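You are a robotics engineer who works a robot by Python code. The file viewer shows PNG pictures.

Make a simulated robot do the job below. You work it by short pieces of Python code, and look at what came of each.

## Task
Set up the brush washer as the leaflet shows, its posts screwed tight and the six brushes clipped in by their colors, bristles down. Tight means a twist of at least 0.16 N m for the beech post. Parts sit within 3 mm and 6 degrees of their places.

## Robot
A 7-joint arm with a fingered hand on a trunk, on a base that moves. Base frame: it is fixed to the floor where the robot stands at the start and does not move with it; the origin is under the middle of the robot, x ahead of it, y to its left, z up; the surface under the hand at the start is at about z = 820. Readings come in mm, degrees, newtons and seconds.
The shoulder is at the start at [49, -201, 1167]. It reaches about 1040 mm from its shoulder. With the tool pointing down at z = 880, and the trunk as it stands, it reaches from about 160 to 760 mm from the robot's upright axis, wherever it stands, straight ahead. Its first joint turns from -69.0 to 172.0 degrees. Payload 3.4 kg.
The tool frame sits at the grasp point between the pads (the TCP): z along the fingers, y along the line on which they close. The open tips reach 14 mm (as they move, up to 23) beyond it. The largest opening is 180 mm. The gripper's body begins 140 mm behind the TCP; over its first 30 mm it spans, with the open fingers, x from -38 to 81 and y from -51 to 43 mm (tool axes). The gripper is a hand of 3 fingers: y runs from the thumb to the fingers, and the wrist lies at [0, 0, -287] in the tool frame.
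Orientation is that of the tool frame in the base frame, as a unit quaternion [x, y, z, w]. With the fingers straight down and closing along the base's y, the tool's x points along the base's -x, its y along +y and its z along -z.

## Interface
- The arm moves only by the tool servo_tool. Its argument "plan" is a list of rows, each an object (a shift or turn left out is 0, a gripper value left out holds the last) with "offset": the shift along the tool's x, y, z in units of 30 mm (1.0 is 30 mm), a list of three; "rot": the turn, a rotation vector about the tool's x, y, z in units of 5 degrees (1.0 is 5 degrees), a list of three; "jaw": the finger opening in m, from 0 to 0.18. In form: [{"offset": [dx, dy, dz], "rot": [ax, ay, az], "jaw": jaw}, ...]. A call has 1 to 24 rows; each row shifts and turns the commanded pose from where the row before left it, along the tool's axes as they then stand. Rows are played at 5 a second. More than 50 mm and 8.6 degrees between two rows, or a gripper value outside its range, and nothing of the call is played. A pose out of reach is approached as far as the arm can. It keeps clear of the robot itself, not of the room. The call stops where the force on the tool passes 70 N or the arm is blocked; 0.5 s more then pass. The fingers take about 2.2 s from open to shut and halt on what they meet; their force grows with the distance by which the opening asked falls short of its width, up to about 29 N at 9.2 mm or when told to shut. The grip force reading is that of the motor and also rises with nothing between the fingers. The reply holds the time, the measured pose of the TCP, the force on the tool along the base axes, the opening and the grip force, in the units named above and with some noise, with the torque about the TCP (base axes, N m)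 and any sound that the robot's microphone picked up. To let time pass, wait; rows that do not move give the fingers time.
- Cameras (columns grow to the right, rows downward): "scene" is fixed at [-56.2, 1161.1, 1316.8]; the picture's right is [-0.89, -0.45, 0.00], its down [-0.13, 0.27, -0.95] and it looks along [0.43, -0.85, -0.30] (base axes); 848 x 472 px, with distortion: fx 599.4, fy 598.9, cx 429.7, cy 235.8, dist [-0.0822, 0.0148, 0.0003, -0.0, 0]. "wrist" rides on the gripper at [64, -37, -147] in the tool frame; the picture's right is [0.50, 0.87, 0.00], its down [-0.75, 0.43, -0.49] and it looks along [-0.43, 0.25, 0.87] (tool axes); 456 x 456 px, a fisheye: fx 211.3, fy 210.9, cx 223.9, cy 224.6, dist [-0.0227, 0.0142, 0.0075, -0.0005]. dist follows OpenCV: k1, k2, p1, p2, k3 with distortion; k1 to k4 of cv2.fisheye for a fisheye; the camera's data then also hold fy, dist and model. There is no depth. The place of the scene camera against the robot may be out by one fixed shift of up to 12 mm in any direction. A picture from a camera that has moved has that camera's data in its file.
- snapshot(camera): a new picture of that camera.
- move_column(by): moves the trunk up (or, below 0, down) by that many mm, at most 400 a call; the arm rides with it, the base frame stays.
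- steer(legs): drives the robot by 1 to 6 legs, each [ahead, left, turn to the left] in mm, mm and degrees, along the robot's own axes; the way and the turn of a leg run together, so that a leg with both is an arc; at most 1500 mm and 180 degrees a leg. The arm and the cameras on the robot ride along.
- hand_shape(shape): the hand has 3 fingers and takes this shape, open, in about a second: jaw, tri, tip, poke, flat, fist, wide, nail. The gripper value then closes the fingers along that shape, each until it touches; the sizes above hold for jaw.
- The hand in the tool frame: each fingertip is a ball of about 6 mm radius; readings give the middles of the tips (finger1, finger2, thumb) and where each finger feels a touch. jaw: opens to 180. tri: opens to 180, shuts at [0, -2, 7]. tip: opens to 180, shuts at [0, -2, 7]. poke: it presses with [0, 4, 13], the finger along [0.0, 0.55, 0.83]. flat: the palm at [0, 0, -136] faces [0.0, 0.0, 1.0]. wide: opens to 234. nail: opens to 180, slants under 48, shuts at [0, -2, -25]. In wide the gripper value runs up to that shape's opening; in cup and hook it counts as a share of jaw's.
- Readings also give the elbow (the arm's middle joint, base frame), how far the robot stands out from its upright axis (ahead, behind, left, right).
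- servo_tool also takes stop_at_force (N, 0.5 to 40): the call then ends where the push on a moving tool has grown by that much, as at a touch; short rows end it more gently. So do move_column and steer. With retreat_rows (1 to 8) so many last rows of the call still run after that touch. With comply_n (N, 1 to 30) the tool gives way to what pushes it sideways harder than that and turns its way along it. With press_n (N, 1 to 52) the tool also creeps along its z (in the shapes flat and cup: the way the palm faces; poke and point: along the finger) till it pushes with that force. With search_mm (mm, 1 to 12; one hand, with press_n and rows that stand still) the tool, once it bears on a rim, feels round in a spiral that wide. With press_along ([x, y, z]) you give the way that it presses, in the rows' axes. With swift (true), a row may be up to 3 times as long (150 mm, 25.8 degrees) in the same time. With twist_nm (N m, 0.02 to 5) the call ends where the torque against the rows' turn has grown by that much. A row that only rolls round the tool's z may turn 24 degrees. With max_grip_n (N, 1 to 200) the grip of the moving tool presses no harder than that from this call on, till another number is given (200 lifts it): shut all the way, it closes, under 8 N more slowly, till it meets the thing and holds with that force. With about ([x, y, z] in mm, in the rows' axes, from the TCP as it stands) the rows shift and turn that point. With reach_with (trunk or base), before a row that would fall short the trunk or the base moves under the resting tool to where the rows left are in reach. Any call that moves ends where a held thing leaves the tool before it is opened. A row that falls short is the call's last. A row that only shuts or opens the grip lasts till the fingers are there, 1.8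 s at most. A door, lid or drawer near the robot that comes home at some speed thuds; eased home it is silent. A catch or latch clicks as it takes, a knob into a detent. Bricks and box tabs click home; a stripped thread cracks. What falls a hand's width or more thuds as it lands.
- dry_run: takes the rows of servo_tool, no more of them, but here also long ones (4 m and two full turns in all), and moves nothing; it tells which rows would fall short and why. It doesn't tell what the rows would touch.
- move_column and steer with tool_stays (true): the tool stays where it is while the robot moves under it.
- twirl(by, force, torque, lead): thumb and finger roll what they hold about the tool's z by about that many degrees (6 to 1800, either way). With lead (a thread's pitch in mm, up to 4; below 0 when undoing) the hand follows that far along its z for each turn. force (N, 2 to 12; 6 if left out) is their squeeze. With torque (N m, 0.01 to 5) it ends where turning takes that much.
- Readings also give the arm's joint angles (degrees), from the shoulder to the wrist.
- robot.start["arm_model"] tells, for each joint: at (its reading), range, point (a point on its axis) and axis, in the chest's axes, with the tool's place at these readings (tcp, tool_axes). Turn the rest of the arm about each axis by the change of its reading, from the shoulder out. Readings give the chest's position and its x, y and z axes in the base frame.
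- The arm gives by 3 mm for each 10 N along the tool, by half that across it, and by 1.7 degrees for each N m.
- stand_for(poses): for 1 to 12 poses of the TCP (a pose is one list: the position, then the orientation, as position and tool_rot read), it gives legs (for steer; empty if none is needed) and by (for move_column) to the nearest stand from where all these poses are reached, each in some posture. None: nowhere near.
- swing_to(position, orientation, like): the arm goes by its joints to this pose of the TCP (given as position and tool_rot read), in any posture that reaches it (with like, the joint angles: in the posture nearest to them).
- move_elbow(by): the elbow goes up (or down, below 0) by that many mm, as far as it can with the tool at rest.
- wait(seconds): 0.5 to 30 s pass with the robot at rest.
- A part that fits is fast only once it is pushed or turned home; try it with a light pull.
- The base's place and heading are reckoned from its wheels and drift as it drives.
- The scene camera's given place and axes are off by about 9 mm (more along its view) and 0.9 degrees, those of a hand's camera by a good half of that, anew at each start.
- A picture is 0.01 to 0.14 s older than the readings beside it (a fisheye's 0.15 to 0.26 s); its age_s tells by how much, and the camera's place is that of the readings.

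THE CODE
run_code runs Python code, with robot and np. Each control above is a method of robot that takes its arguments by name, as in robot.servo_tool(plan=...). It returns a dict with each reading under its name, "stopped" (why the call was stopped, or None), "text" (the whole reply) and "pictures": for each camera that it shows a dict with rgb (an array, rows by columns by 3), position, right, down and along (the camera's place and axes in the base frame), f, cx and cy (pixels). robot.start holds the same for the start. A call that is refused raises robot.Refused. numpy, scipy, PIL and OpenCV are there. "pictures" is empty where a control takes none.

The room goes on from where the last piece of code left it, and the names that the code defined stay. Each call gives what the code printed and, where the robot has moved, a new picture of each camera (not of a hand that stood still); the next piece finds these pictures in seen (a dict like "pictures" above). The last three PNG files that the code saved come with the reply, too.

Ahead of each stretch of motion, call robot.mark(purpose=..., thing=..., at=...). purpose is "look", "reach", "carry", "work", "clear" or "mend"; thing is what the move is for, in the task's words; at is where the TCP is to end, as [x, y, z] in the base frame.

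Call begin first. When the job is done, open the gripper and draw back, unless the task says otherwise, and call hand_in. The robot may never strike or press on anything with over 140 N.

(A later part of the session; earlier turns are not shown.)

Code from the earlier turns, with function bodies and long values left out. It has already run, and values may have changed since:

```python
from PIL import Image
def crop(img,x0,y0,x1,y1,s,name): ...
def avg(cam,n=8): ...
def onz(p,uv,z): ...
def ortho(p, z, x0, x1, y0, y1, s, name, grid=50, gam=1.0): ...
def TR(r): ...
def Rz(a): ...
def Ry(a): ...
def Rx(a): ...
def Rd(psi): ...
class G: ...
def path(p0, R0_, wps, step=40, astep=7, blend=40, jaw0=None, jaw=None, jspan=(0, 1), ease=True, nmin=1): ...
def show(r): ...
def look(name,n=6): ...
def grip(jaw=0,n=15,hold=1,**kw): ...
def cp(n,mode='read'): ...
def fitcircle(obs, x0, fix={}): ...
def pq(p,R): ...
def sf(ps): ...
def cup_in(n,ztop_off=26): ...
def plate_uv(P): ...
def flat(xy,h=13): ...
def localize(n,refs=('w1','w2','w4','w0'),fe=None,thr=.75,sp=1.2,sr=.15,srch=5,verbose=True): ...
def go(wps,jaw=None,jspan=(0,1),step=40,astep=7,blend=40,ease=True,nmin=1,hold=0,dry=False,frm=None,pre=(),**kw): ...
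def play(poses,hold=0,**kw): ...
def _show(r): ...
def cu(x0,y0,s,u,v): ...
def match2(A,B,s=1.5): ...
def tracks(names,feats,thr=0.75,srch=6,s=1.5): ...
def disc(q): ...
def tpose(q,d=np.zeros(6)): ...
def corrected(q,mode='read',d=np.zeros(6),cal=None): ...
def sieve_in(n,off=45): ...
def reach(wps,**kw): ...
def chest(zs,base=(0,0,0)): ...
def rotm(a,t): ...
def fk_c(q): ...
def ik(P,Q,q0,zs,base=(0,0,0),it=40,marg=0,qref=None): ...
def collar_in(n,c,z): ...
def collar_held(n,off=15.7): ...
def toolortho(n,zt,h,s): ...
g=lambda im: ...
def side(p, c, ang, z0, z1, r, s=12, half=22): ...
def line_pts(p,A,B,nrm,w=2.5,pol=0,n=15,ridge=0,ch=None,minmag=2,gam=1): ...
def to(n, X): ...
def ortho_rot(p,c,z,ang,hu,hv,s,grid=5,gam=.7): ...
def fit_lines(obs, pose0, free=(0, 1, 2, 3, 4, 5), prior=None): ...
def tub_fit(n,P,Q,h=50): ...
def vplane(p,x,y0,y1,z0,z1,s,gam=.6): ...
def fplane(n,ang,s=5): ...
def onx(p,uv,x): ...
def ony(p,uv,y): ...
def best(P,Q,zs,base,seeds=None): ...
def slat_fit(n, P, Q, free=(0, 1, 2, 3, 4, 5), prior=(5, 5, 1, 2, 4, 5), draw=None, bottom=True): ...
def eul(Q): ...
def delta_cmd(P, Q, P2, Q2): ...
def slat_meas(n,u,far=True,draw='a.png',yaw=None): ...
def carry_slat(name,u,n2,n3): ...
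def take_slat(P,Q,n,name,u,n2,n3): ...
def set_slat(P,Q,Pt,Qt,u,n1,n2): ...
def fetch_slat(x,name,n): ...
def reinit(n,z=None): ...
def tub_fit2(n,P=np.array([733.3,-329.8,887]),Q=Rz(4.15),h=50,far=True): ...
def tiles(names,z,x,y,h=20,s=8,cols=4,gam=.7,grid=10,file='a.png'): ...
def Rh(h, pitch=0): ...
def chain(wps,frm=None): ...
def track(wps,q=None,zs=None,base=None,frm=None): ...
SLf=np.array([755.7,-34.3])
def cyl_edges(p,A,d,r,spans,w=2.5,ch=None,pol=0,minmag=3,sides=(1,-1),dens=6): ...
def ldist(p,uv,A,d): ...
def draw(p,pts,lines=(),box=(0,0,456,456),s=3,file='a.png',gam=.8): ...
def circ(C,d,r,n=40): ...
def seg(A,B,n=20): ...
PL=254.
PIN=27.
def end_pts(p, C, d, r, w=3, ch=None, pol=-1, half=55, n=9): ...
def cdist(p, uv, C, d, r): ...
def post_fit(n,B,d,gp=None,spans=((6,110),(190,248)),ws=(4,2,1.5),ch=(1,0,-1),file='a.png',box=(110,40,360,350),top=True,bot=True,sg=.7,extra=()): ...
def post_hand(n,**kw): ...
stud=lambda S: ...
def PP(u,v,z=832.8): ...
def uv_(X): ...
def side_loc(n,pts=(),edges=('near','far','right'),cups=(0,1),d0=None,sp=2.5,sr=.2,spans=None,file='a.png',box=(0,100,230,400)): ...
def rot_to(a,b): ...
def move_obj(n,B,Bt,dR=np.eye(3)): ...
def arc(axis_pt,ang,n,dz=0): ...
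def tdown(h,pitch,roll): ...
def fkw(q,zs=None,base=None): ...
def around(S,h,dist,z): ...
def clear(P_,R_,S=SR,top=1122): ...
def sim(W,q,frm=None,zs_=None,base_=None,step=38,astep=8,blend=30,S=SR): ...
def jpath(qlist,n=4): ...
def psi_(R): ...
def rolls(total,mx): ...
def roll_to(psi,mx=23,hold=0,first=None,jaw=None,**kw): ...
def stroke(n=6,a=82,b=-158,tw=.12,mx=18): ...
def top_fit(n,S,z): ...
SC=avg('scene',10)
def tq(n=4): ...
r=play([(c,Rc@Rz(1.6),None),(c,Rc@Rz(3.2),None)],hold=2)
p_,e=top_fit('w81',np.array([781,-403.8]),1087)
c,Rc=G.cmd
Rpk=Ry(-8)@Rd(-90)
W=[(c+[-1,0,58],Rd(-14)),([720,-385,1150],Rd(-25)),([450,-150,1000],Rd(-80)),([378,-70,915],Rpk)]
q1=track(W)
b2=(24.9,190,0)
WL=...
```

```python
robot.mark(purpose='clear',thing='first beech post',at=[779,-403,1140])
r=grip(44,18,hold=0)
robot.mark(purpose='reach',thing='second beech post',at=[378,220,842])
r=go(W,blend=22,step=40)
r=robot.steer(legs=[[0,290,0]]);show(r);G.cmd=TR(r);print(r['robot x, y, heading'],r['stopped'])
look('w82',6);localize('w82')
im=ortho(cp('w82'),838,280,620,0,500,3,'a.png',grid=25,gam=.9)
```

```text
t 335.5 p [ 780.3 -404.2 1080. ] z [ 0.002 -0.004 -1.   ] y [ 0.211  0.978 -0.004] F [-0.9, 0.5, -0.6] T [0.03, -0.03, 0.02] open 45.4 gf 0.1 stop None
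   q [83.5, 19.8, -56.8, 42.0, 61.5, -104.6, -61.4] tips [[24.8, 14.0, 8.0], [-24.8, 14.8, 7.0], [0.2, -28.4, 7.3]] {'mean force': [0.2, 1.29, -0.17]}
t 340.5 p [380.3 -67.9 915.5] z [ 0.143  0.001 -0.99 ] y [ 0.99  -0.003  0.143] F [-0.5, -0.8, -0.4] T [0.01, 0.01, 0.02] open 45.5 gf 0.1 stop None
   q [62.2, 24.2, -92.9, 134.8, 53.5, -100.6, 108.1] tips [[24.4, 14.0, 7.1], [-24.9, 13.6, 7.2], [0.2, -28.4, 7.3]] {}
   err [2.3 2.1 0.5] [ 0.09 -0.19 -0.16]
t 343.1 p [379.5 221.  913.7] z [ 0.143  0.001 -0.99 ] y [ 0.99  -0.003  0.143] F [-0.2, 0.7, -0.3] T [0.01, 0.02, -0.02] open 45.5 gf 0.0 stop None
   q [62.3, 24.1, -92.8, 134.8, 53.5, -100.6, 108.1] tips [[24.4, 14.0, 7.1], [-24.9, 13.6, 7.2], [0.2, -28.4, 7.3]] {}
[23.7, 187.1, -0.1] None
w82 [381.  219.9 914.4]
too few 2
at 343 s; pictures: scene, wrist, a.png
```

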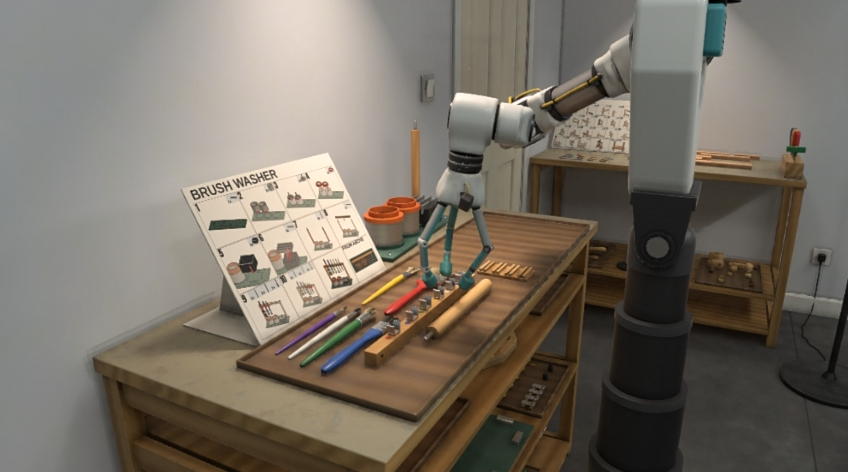

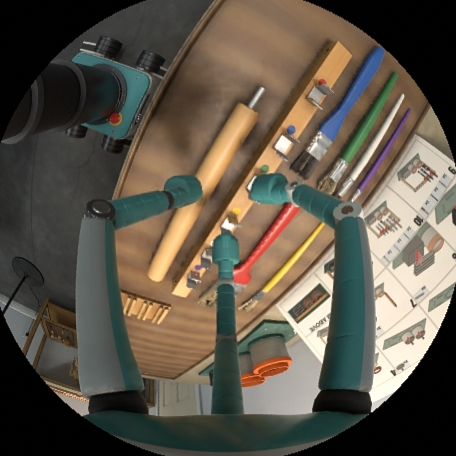

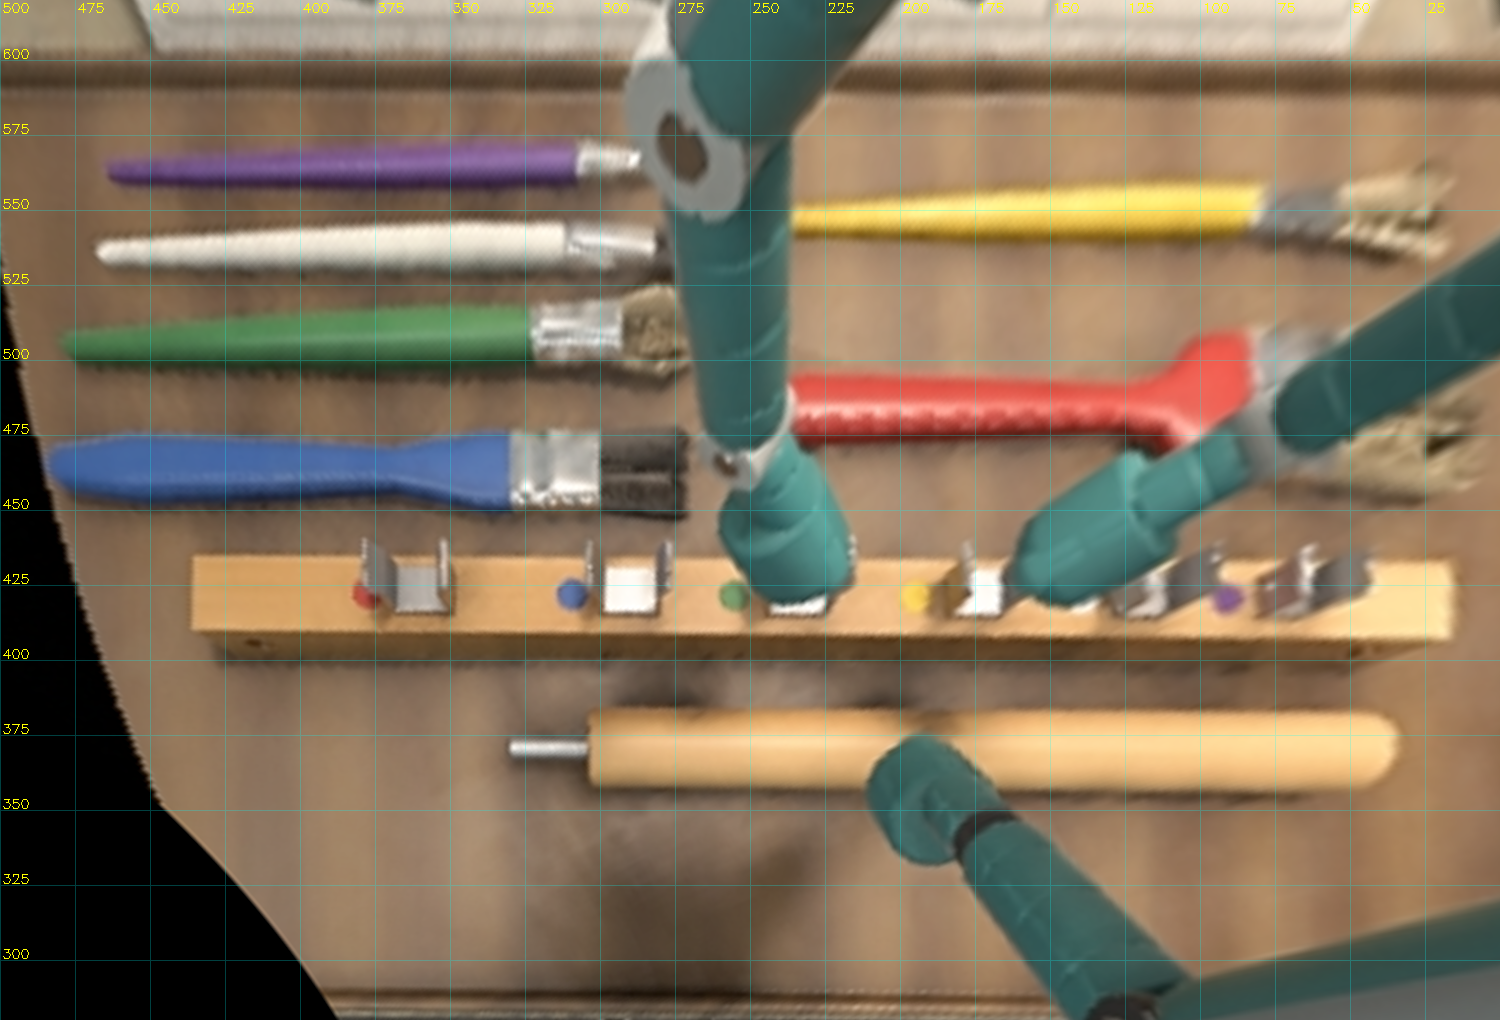

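```python
B,d=post_fit('w82',[370.5,49,838],[0,1,0],spans=((6,110),(170,248)),file='a.png',box=(110,40,360,350))
crop(G.pics['w82']['rgb'],265,120,456,400,6,'b.png')
```

```text
w82 B [369.61  49.01 838.52] d [ 0.0095  0.9998 -0.0196] res 0.17 60 9 9 in hand [-171.53  -20.34   72.94] [0.9998 0.0032 0.0218]
at 343 s; pictures: a.png, b.png
```

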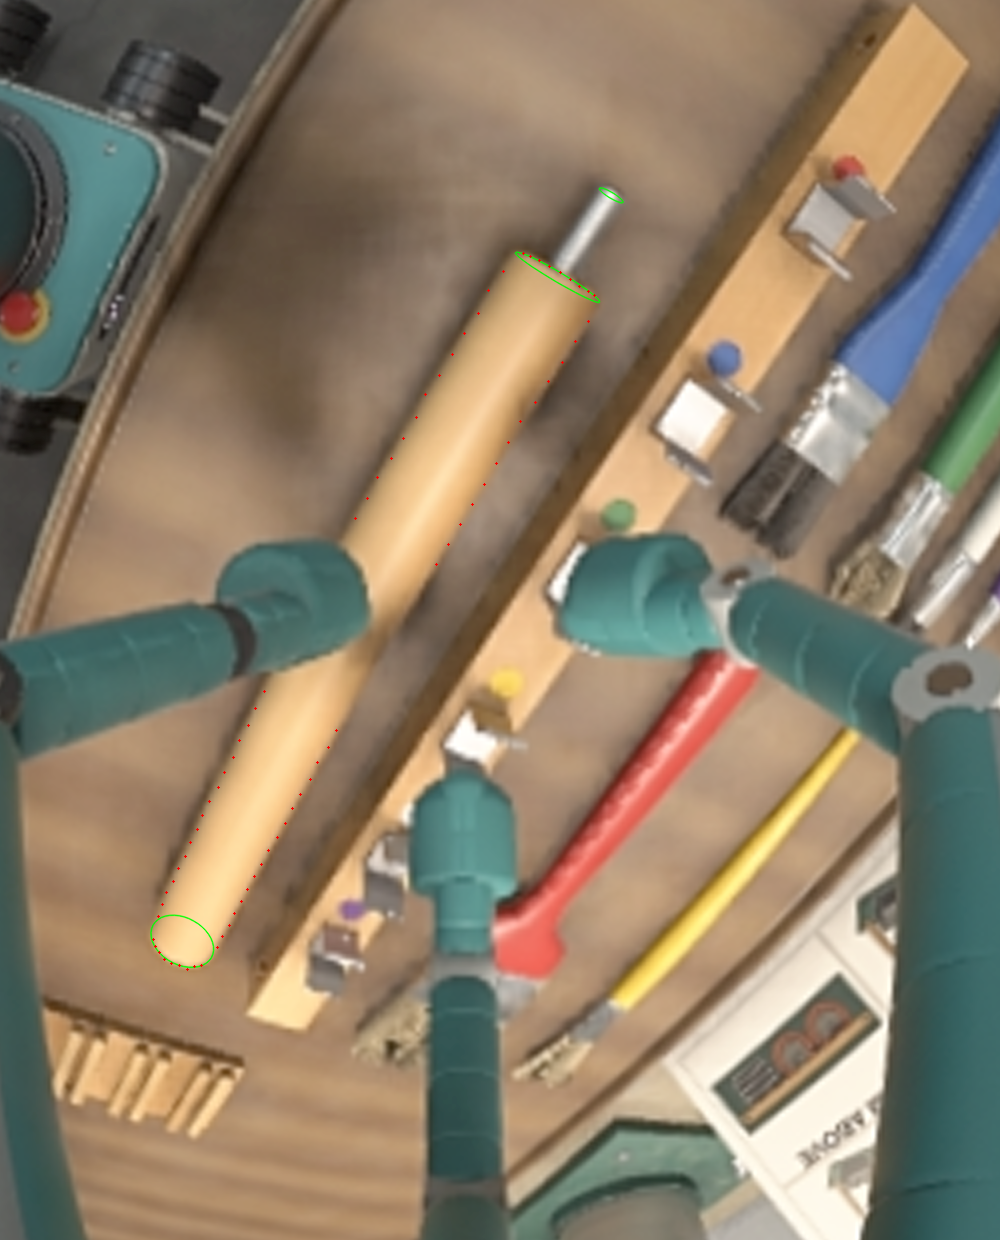

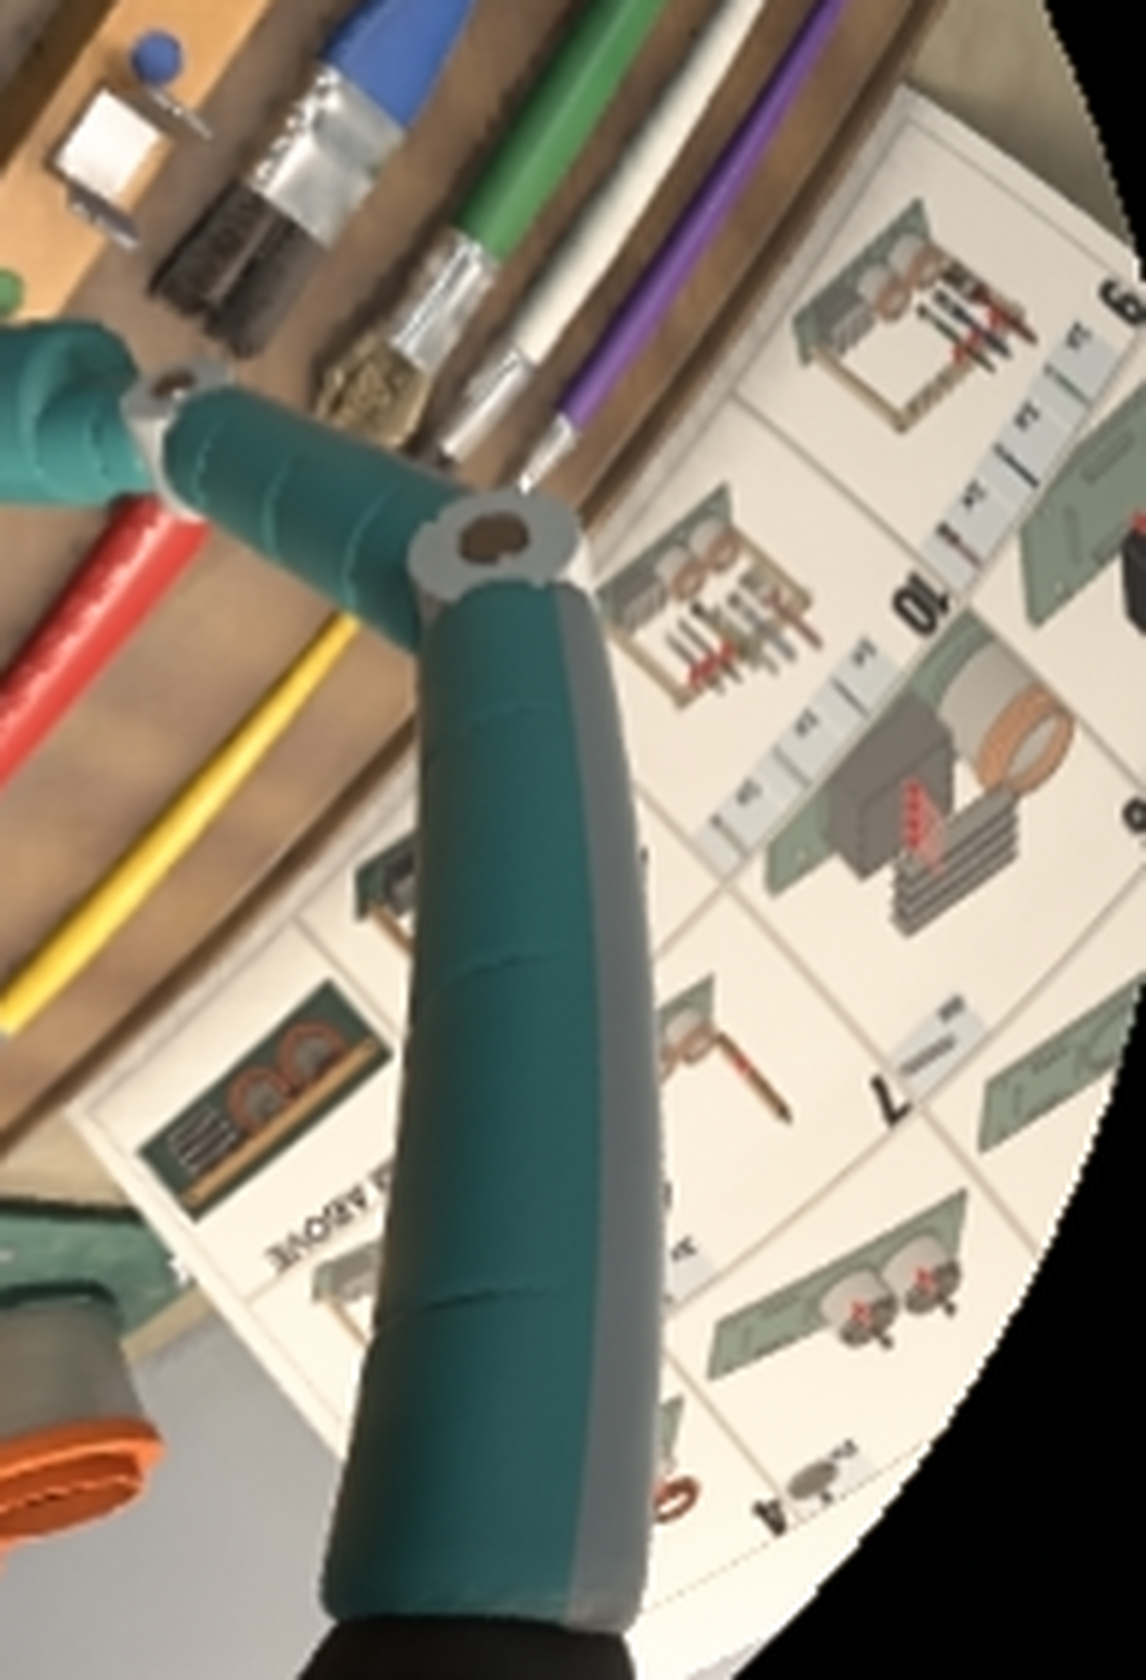

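```python
Rpk=Ry(-6.5)@Rz(-.4)@Rd(-90)
t=to('w82',[376.2,217,843.8]);print(t)
r=go([(t+[-1.5,0,20],Rpk)],step=17)
look('w83',3);B,d=post_fit('w83',[370.5,49,838],[0,1,0],spans=((6,110),(190,248)),file=None)
X=B+d*168;print(X,cp('w83')['P'])
t=to('w83',[X[0]+5.3,X[1],843.8]);print(t,G.cmd[0])
r=go([(t,Rpk)],step=5,ease=False,stop_at_force=4)
look('w84',3);B,d=post_fit('w84',B,d,spans=((6,110),(200,248)),file='a.png')
```

```text
[375.84030316 217.59976536 843.62340831]
t 344.5 p [374.8 215.6 865. ] z [ 0.121 -0.003 -0.993] y [ 0.993 -0.004  0.121] F [-0.1, -0.4, 1.1] T [0.01, 0.02, 0.0] open 45.5 gf 0.0 stop None
   q [58.3, 25.1, -96.4, 130.9, 48.3, -96.4, 105.6] tips [[24.4, 14.0, 7.1], [-24.9, 13.6, 7.2], [0.2, -28.4, 7.3]] {}
   err [ 0.5 -2.   1.4] [-0.2  -0.48  0.15]
w83 [377.2 216.2 865.8]
w83 B [370.33  46.77 836.23] d [ 0.0088  0.9999 -0.0113] res 0.15 52 9 9 in hand [-169.04   -8.2    28.6 ] [0.9999 0.0043 0.0095]
[371.80742485 214.74830967 834.33782489] [375.57639337 215.85474075 865.21754258]
[375.87133464 216.49333429 842.20586573] [374.34030316 217.59976536 863.62340831]
t 346.0 p [376.3 213.9 843.3] z [ 0.121 -0.003 -0.993] y [ 0.993 -0.004  0.121] F [0.3, 1.2, 0.0] T [0.04, 0.0, -0.01] open 45.5 gf 0.1 stop None
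   q [56.7, 25.2, -97.9, 128.6, 45.7, -94.3, 104.4] tips [[24.4, 14.0, 7.1], [-24.9, 13.6, 7.2], [0.2, -28.4, 7.3]] {}
   err [ 0.4 -2.6  1.1] [-0.2  -0.48  0.15]
w84 [376.1 214.1 843. ]
w84 B [369.31  46.03 837.4 ] d [ 0.0078  1.     -0.0045] res 0.19 50 9 9 in hand [-167.98   -6.33    5.19] [1.     0.0026 0.003 ]
at 346 s; pictures: scene, wrist, a.png
```

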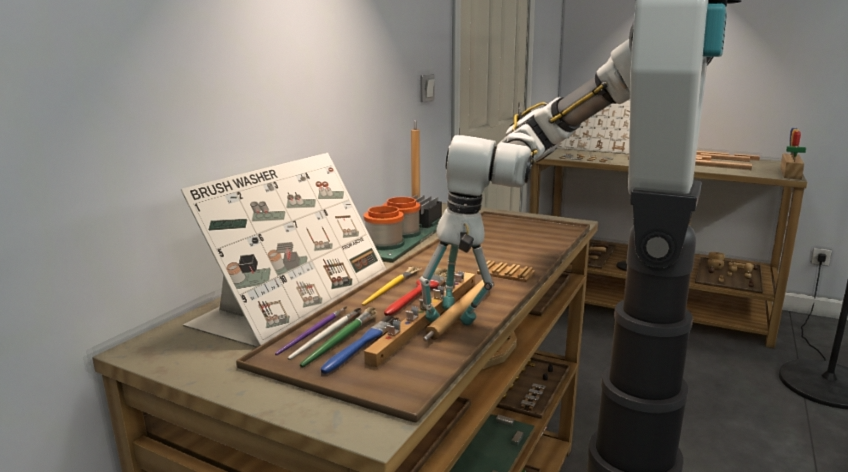

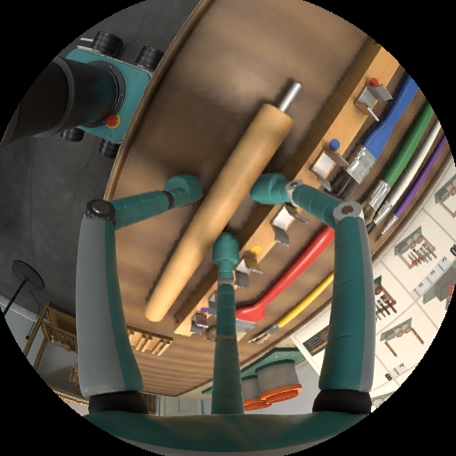

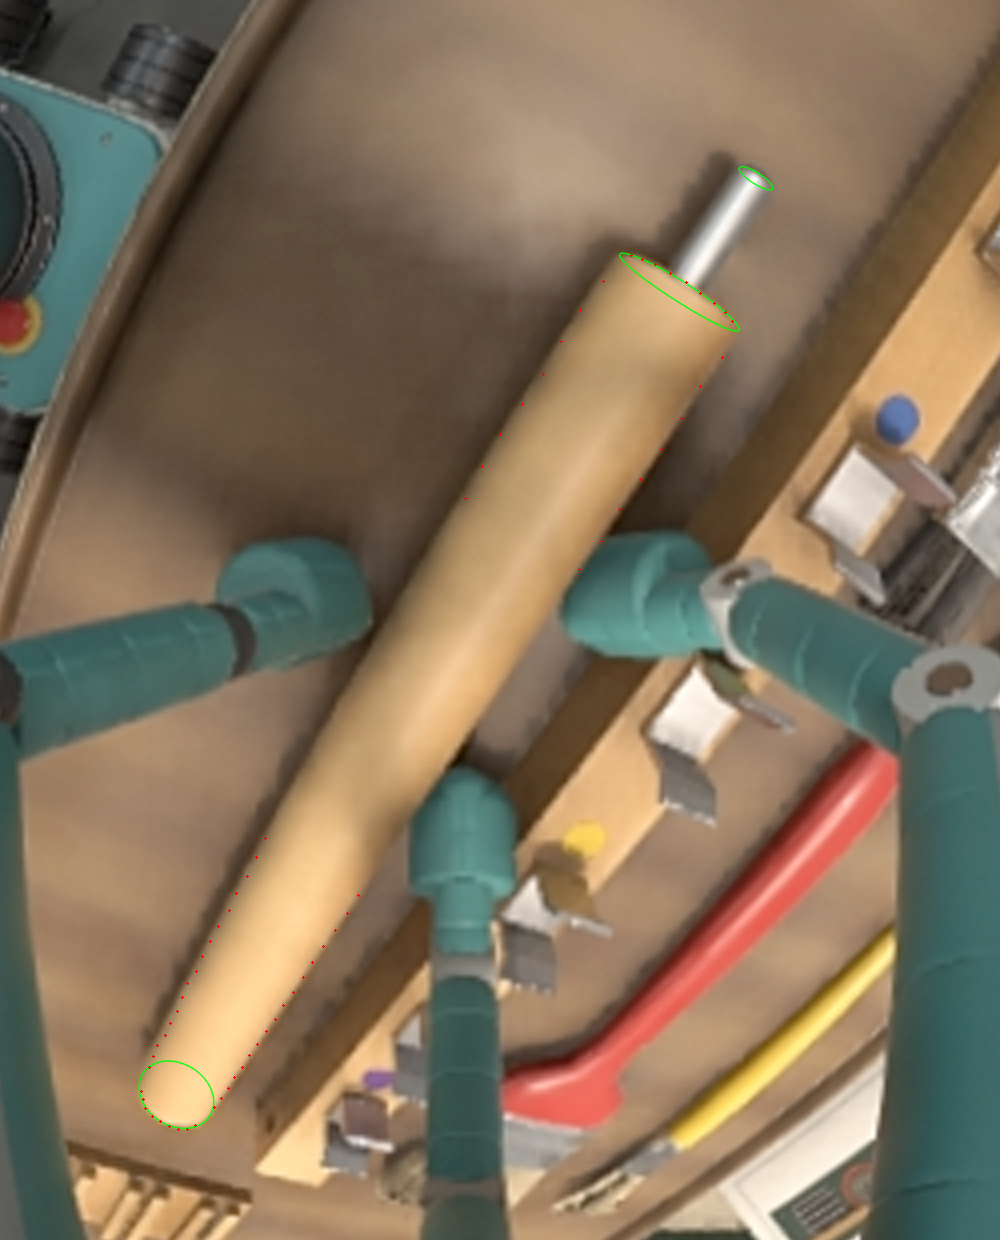

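```python
r=grip(16,20)
look('w85',3);G.hB=np.array([-168,-7.5,4.5]);G.hd=np.array([1.,0,0]);B,d=post_hand('w85',spans=((6,110),(200,248)),file=None)
base=tuple(G.last['robot x, y, heading']);zs=G.last['chest position'][2];q=np.array(G.last['joint angles']);c,Rc=G.cmd
Rp=Rh(55,3.5);T=np.r_[SLf,876]-Rp@np.array([-168,-8,12])
W=[(c+[-3,-3,50],Rc),([425,110,990],Rz(-5)@Rx(25)@Rd(-90)),([610,-45,1115],Rh(55,8)),(T+[-22,4,62],Rp),(T,Rp)]
q1=track(W);print(reach(W))
for hend in (15,5):
    q2=track([(T-[0,0,38],Rp),(T+[-3,-2,-38],Rh(hend,3.5))],q=q1,frm=(T,Rp))
ps=path(c,Rc,W,step=36,astep=6,blend=30)
for a in ps[::2]: print(a[0].round(),(a[0]+a[1]@[-168,-8,12]).round(),(a[0]+a[1]@[113,-8,0]).round())
```

```text
t 347.2 p [376.4 214.  843. ] z [ 0.121 -0.003 -0.993] y [ 0.993 -0.004  0.121] F [-0.1, 0.3, -0.9] T [-0.01, 0.02, 0.01] open 29.4 gf 20.3 stop None
   q [56.7, 25.3, -97.9, 128.6, 45.6, -94.3, 104.4] tips [[3.3, 9.1, 2.4], [-5.5, 8.6, 2.8], [-0.2, -21.0, 6.4]] {'mean force': [-0.05, -0.16, -0.01], 'touch': [[2.7, 6.2, 2.9], [-2.7, 7.3, 3.0], [-0.9, -19.7, 3.6]]}
w85 [376.1 214.2 842.8]
w85 B [368.36  46.02 839.  ] d [0.0069 0.9995 0.0311] res 0.14 50 9 9 in hand [-168.08   -7.12    3.18] [ 0.9995  0.006  -0.0322]
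[373. 213. 892.] [ 60.  26. -93. 133.  52. -98. 106.] err 0.0 elbow [ 350. -153. 1147.]
[425. 110. 990.] [ 60.  60. -72. 139.  78. -71.  81.] err 0.3 elbow [ 235. -332. 1230.]
[ 610.  -45. 1115.] [ 36.  78. -46. 106. 163. -30.   2.] err 0.2 elbow [ 116. -387. 1264.]
[ 739.  -36. 1106.] [ 47.  58. -47.  81. 151. -40.   6.] err 0.2 elbow [ 220. -327. 1194.]
[ 761.  -40. 1044.] [ 46.  50. -45.  68. 150. -47.  -1.] err 0.3 elbow [ 245. -294. 1162.]
True
[ 761.  -40. 1006.] [ 44.  46. -44.  62. 150. -50.  -5.] err 0.0 elbow [ 251. -278. 1144.]
[ 758.  -42. 1006.] [ 25.  50. -38. 101. 157.  18. -13.] err 0.2 elbow [ 174. -297. 1104.]
[ 761.  -40. 1006.] [ 44.  46. -44.  62. 150. -50.  -5.] err 0.0 elbow [ 251. -278. 1144.]
[ 758.  -42. 1006.] [ 23.  45. -36. 104. 154.  32. -16.] err 0.2 elbow [ 174. -272. 1076.]
[375. 215. 861.] [367.  47. 848.] [368. 328. 860.]
[386. 188. 916.] [375.  23. 885.] [380. 301. 928.]
[409. 142. 960.] [393. -14. 898.] [407. 250. 993.]
[435. 102. 997.] [412. -39. 907.] [ 438.  202. 1050.]
[ 469.   73. 1020.] [441. -48. 906.] [ 476.  163. 1089.]
[ 502.   45. 1042.] [472. -52. 908.] [ 512.  121. 1126.]
[ 536.   17. 1065.] [507. -53. 914.] [ 545.   76. 1161.]
[ 569.  -11. 1087.] [546. -52. 926.] [ 577.   30. 1193.]
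[ 603.  -38. 1109.] [588. -50. 942.] [ 607.  -16. 1220.]
[ 664.  -41. 1111.] [654. -42. 943.] [ 664.  -27. 1224.]
[ 730.  -37. 1103.] [723. -32. 935.] [ 727.  -26. 1216.]
[ 757.  -40. 1056.] [752. -34. 887.] [ 755.  -29. 1169.]
at 347 s; pictures: scene, wrist
```

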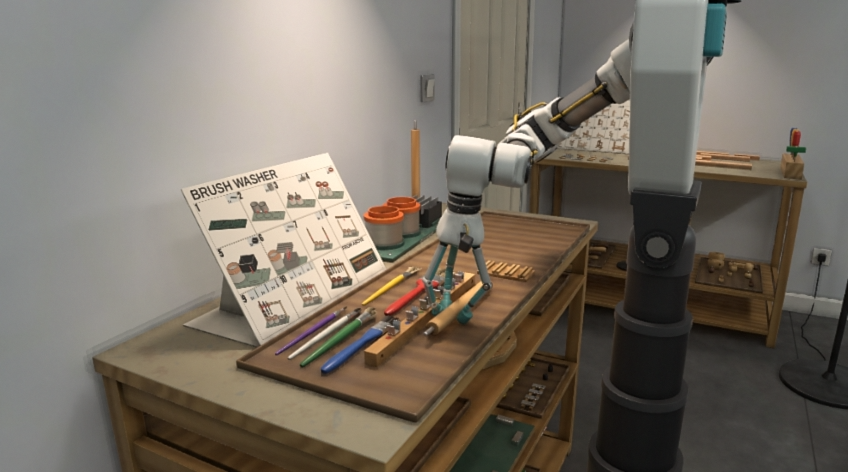

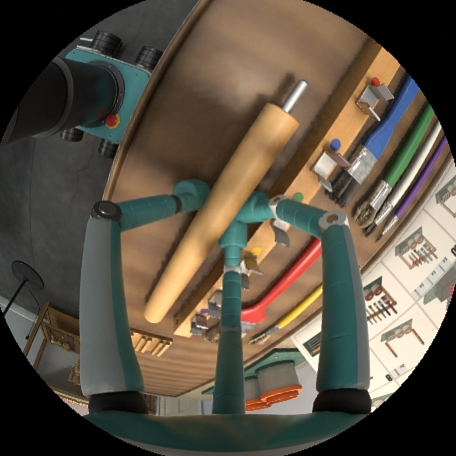

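```python
Rp=Rh(46,4.5);T=np.r_[SLf,877]-Rp@np.array([-168,-8,15])
W=[(c+[-3,-3,50],Rc),([425,110,995],Rz(-5)@Rx(25)@Rd(-90)),([610,-40,1118],Rh(50,10)),(T+[-22,6,62],Rp),(T,Rp)]
track(W)
if reach(W+[(T-[0,0,40],None)]):
    robot.mark(purpose='carry',thing='second beech post',at=(T-[0,0,39]).tolist())
    r=go(W,step=36,astep=6,blend=30,hold=1)
    look('w86',6)
    crop(G.pics['w86']['rgb'],0,40,370,420,3,'b.png')
    G.hB=np.array([-167.5,-8,15]);G.hd=np.array([.997,0,-.075])
    B,d=post_hand('w86',spans=((6,110),(200,248)),ws=(7,4,2,1.5),extra=stud(SLf))
```

```text
[373. 213. 892.] [ 60.  26. -93. 133.  52. -98. 106.] err 0.0 elbow [ 350. -153. 1147.]
[425. 110. 995.] [ 61.  60. -72. 139.  79. -71.  81.] err 0.3 elbow [ 235. -332. 1232.]
[ 610.  -40. 1118.] [ 35.  81. -46. 114. 157. -20.  10.] err 0.3 elbow [ 106. -390. 1276.]
[ 738.  -35. 1108.] [ 44.  62. -48.  94. 147. -23.  13.] err 0.2 elbow [ 195. -343. 1201.]
[ 760.  -41. 1046.] [ 40.  54. -43.  82. 147. -29.   5.] err 0.2 elbow [ 213. -313. 1158.]
t 352.7 p [ 754.8  -43.3 1054.1] z [ 0.692  0.718 -0.079] y [ 0.721 -0.693  0.005] F [-0.7, 0.0, -0.7] T [0.01, -0.01, -0.01] open 15.5 gf 18.5 stop stopped in row 24: the held thing left the tool; the commanded pose is now the measured one
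   q [35.9, 54.4, -38.1, 87.0, 139.2, -28.2, 11.0] tips [[4.0, 1.2, 2.6], [-3.2, 0.6, 2.8], [0.4, -5.8, 2.9]] {}
   err [0. 0. 0.] [0. 0. 0.]
w86 [ 756.1  -43.5 1055.1]
w86 B [740.02 -42.01 883.68] d [-0.0701 -0.0341  0.997 ] res 0.01 2 2 0 in hand [-171.06  -12.53    3.63] [ 0.9882 -0.0214 -0.1514]
at 353 s; pictures: scene, wrist, b.png, a.png
```

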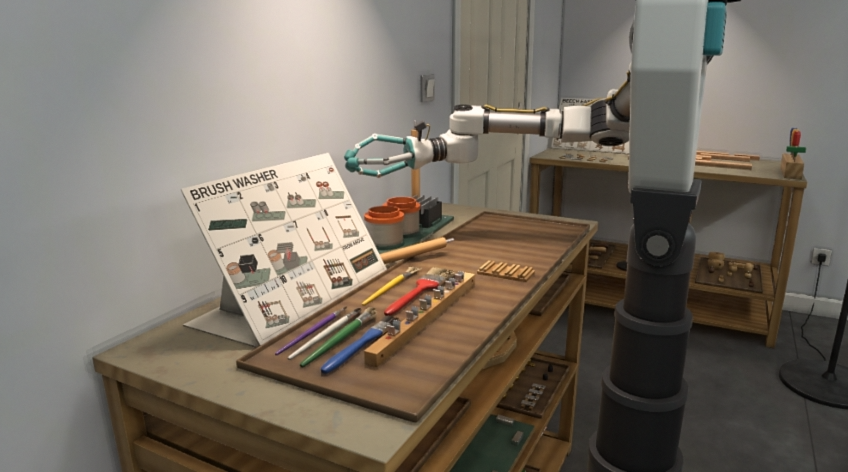

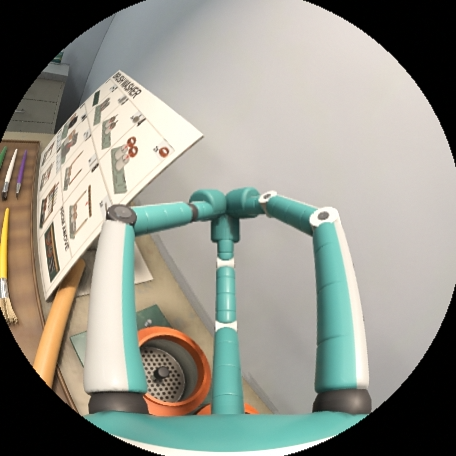

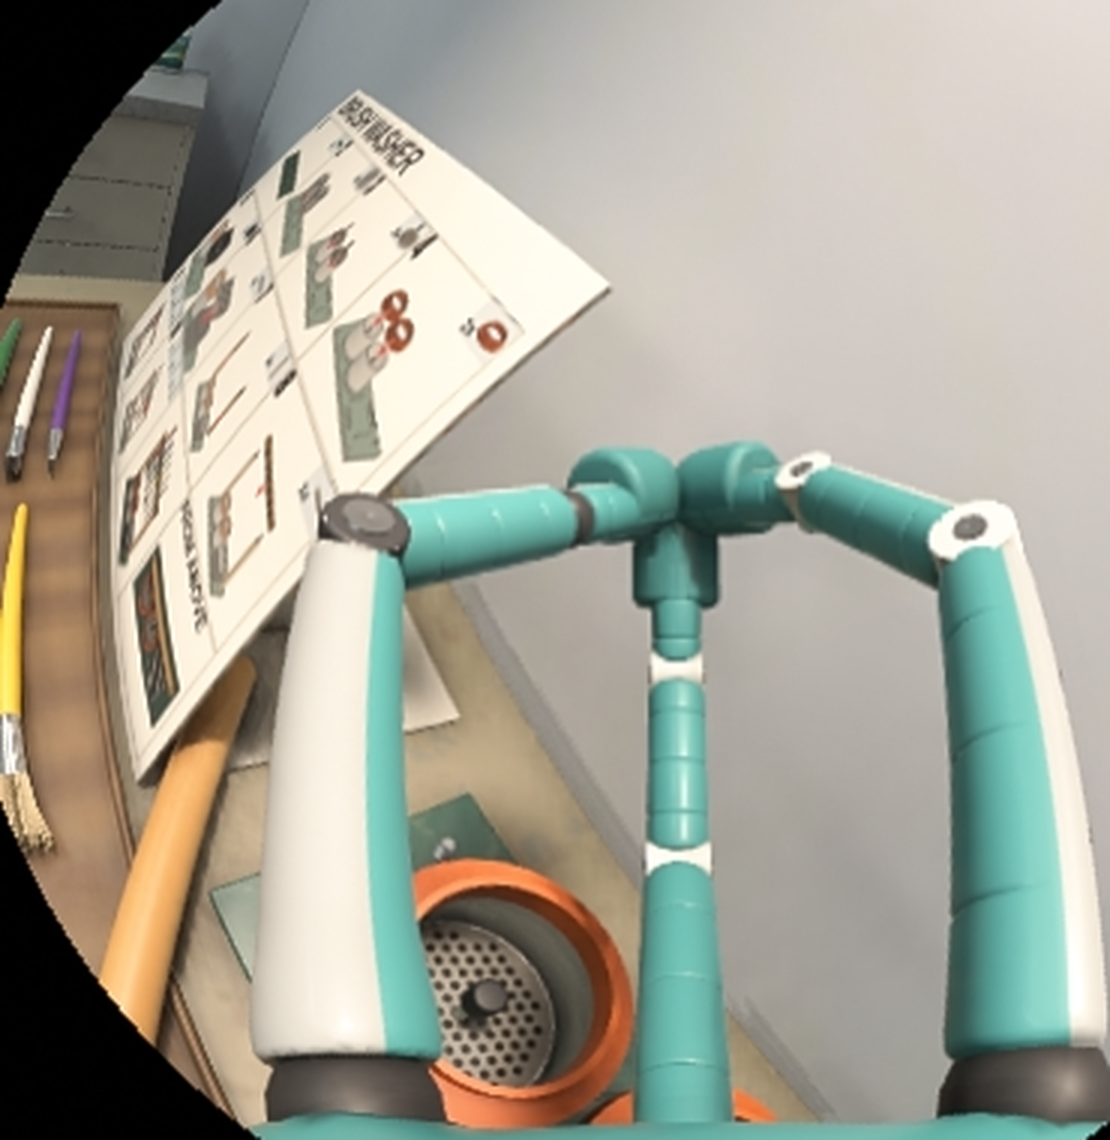

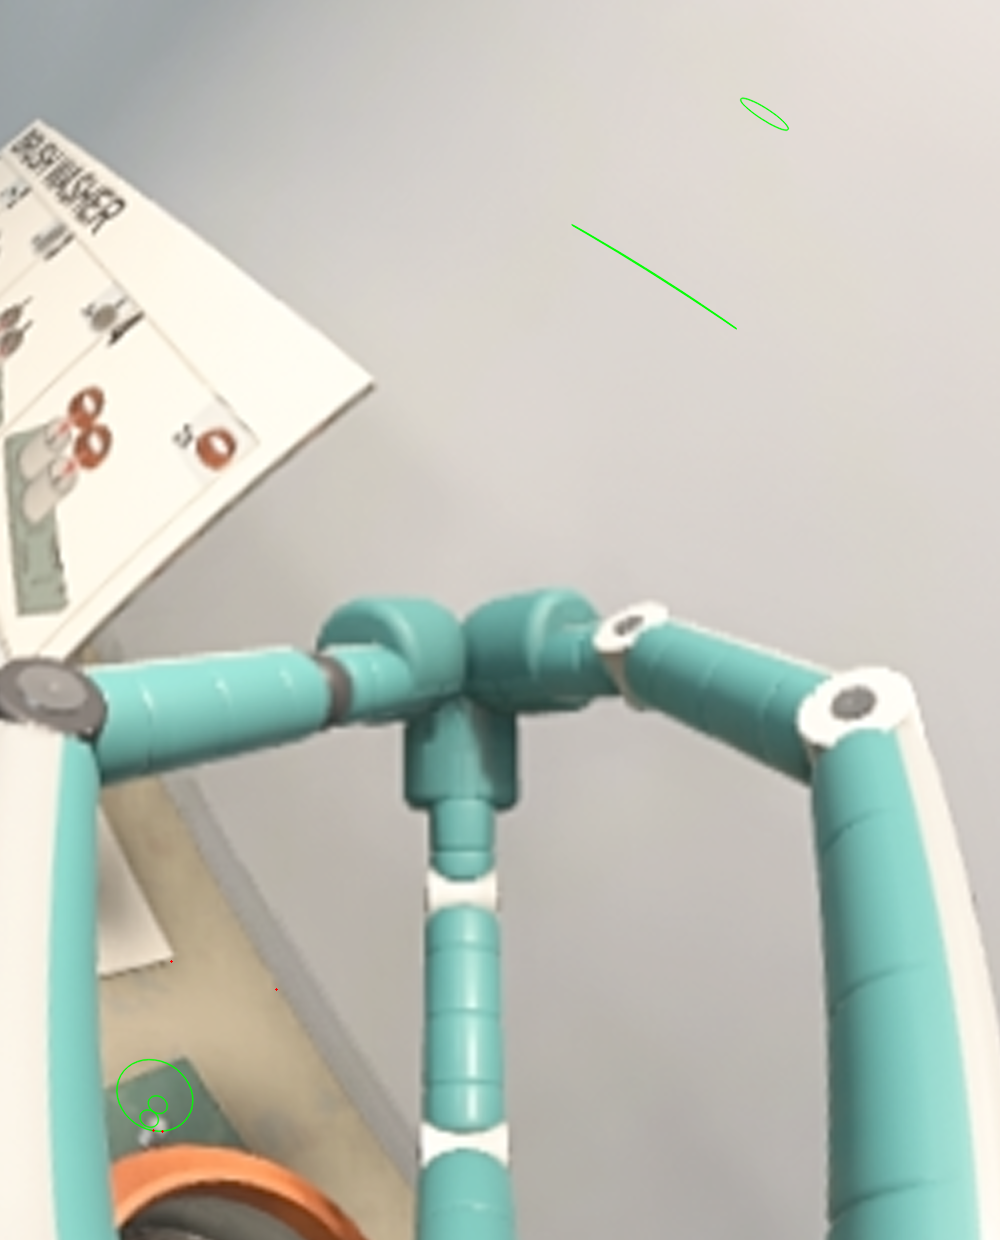

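```python
print(G.last['text'])
S3=avg('scene',10)
ims=[np.array(Image.fromarray(s_['rgb'][140:390,170:560]).resize((1170,750),Image.LANCZOS)) for s_ in(SC,S3)]
Image.fromarray(np.vstack(ims)).save('a.png')
side_loc('w86',d0=[0,0,0,0,0,0],edges=('left','far'),spans={'far':(.88,1),'left':(.8,1)},cups=(0,),file=None)
im=ortho(cp('w86'),840,480,860,-200,250,3,'b.png',grid=25,gam=.9)
```

```text
time_s: 352.7
position: [754.8, -43.3, 1054.1]
tool_rot: [0.675, 0.289, 0.625, -0.264]
force: [-0.7, 0.0, -0.7]
wrist_torque: [0.01, -0.01, -0.01]
opening: 15.5
gripper_force: 18.5
shape: tip
fingertips: [[4.0, 1.2, 2.6], [-3.2, 0.6, 2.8], [0.4, -5.8, 2.9]]
joint angles: [35.9, 54.4, -38.1, 87.0, 139.2, -28.2, 11.0]
elbow: [198.8, -315.0, 1152.4]
joints allow a turn about the tool's z of: [180.0, -200.0]
trunk travel left (down, up): [-439.0, 104.0]
robot x, y, heading: [22.6, 188.3, -0.2]
stands out: [748.0, 276.0, 270.0, 590.0]
chest position: [27.2, 181.0, 1332.7]
chest axes: [[1.0, -0.0025, -0.0085], [0.0025, 1.0, 0.0055], [0.0085, -0.0055, 0.9999]]
stopped in row 24: the held thing left the tool; the commanded pose is now the measured one
w86 D [-1.7   2.74  0.4   0.04  0.02 -0.02] 0 18 med 0.4 pts []
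at 353 s; pictures: a.png, b.png
```

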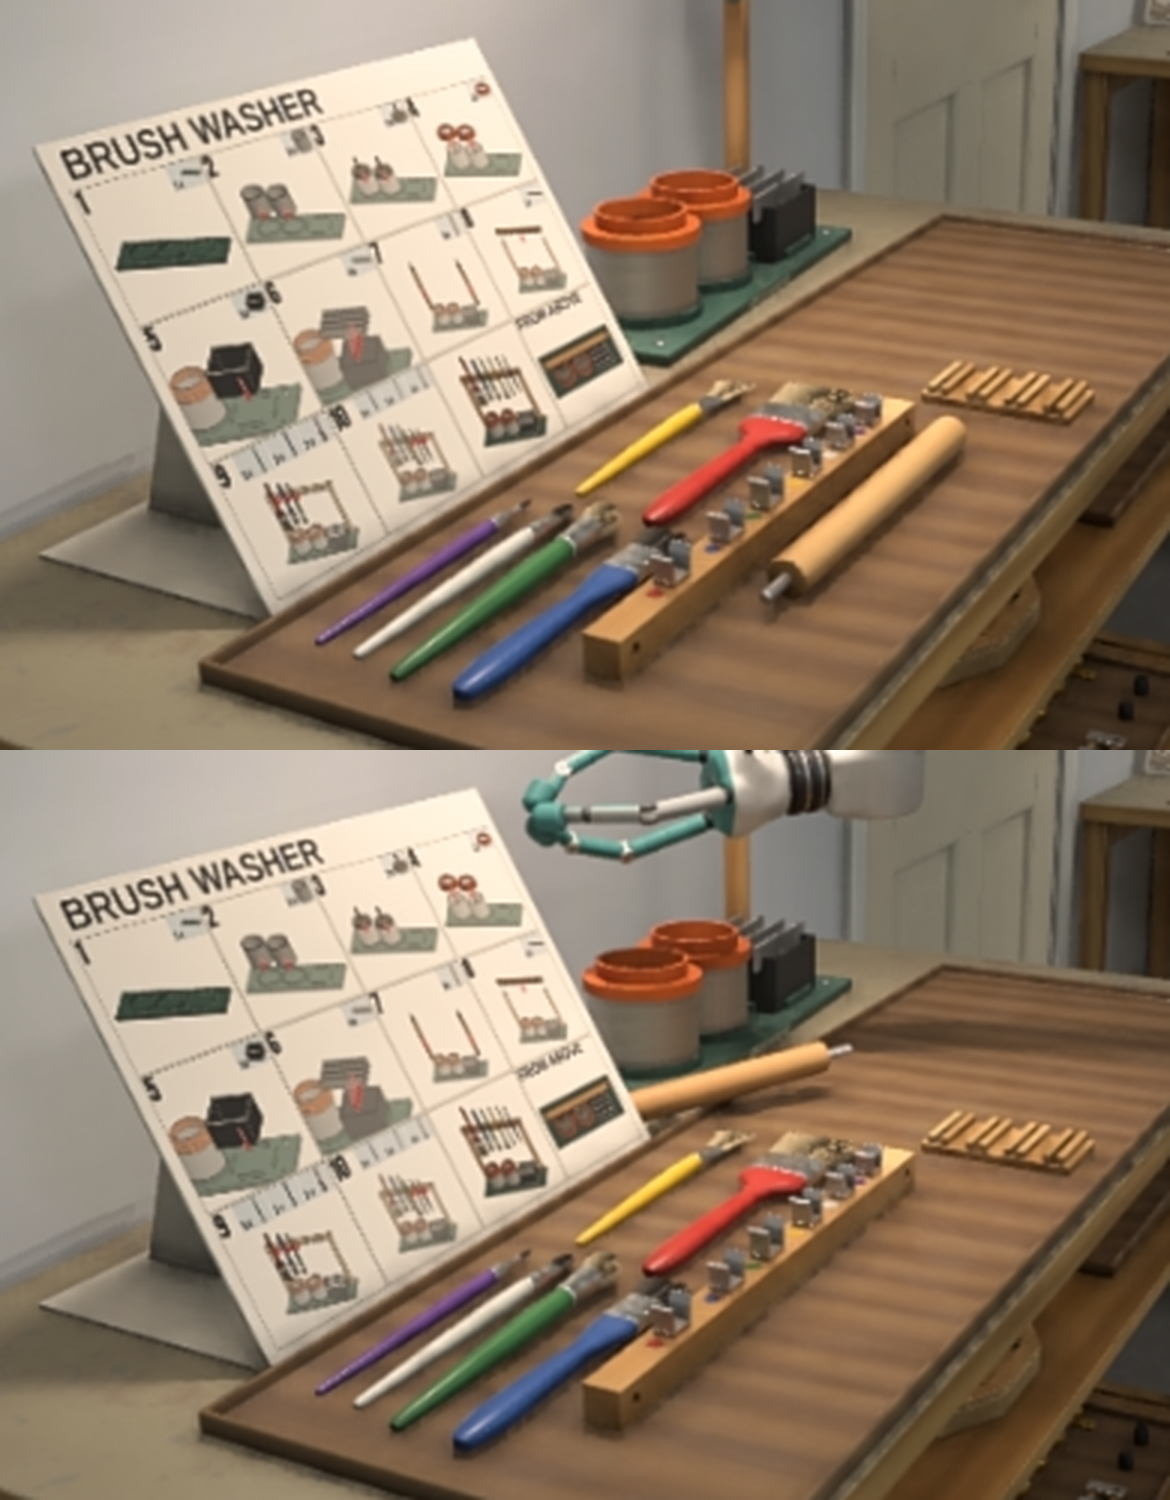

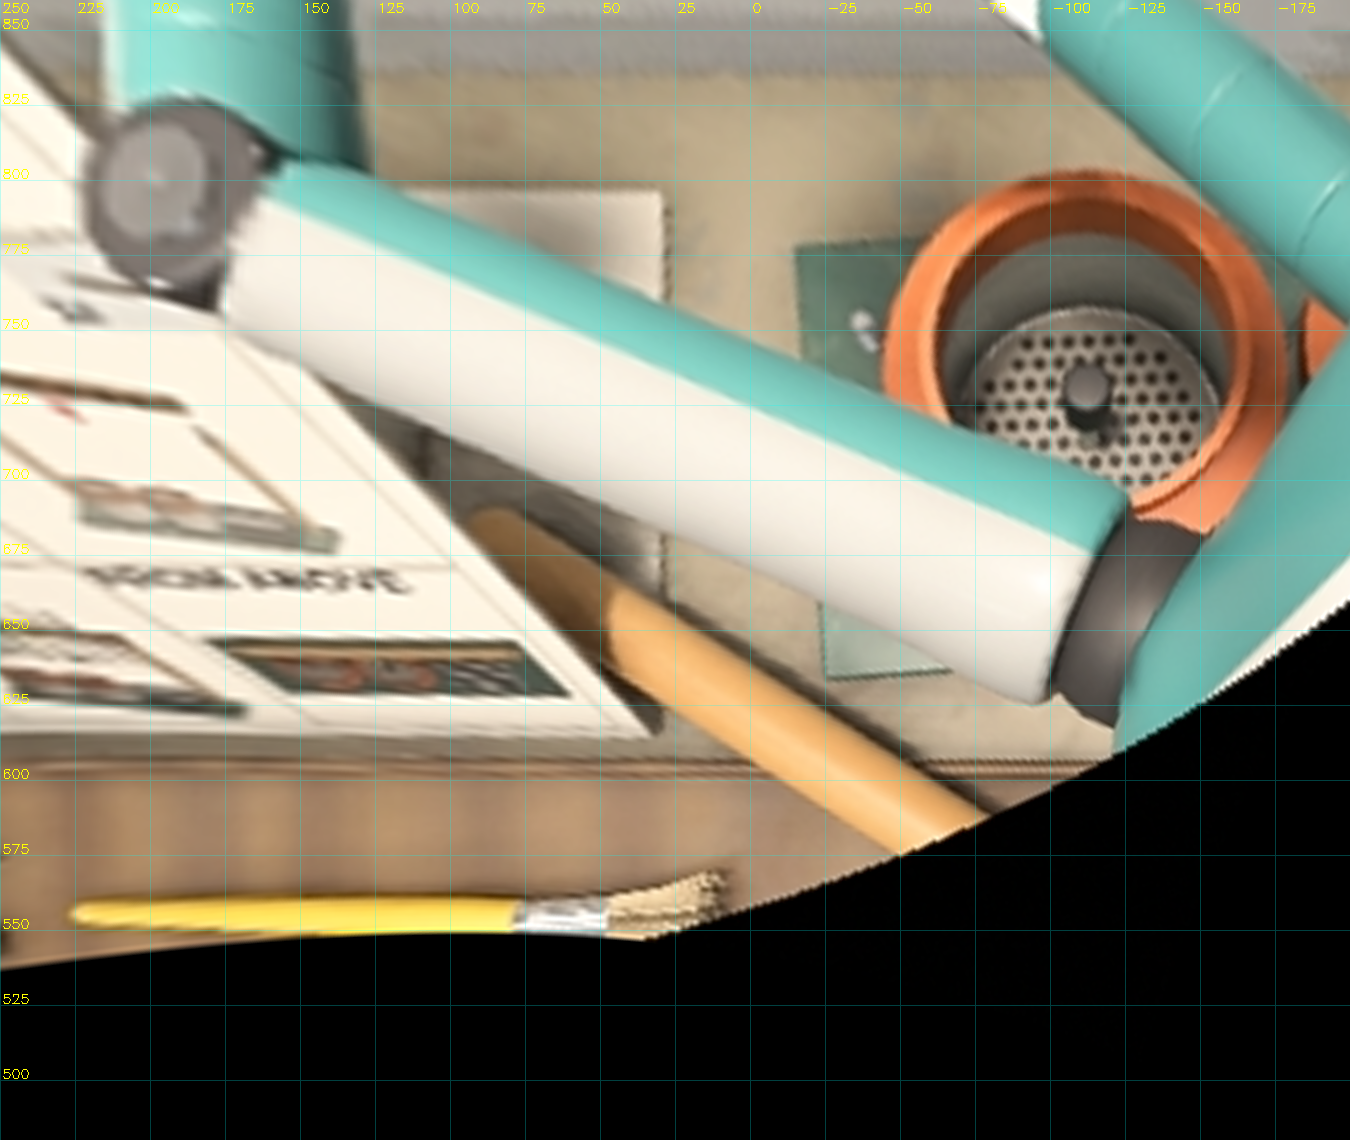

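```python
p=cp('w86');B=np.array([682,92,835.]);d=np.array([-.5,-.86,.09]);d/=np.linalg.norm(d)
crop(S3['rgb'],370,225,470,275,14,'b.png')
B,d=post_fit('w86',B,d,spans=((60,160),),ws=(6,3,2),top=False,bot=False,file='a.png',box=(0,230,150,420))
for z_ in (852,856,860,864): print(z_,onz(S3,(454.0,238.8),z_).round(1))
print(B+d*PL,B+d*(PL+PIN))
```

```text
w86 B [681.43  92.14 837.44] d [-0.5305 -0.8459  0.0559] res 0.19 31 0 0 in hand [-212.67 -144.83   61.95] [-0.0216  0.2068 -0.9781]
852 [ 541.6 -169.9  852. ]
856 [ 536.4 -158.5  856. ]
860 [ 531.3 -147.   860. ]
864 [ 526.1 -135.6  864. ]
[ 546.69543237 -122.71040293  851.65062919] [ 532.37290521 -145.54862056  853.16093747]
at 353 s; pictures: b.png, a.png
```

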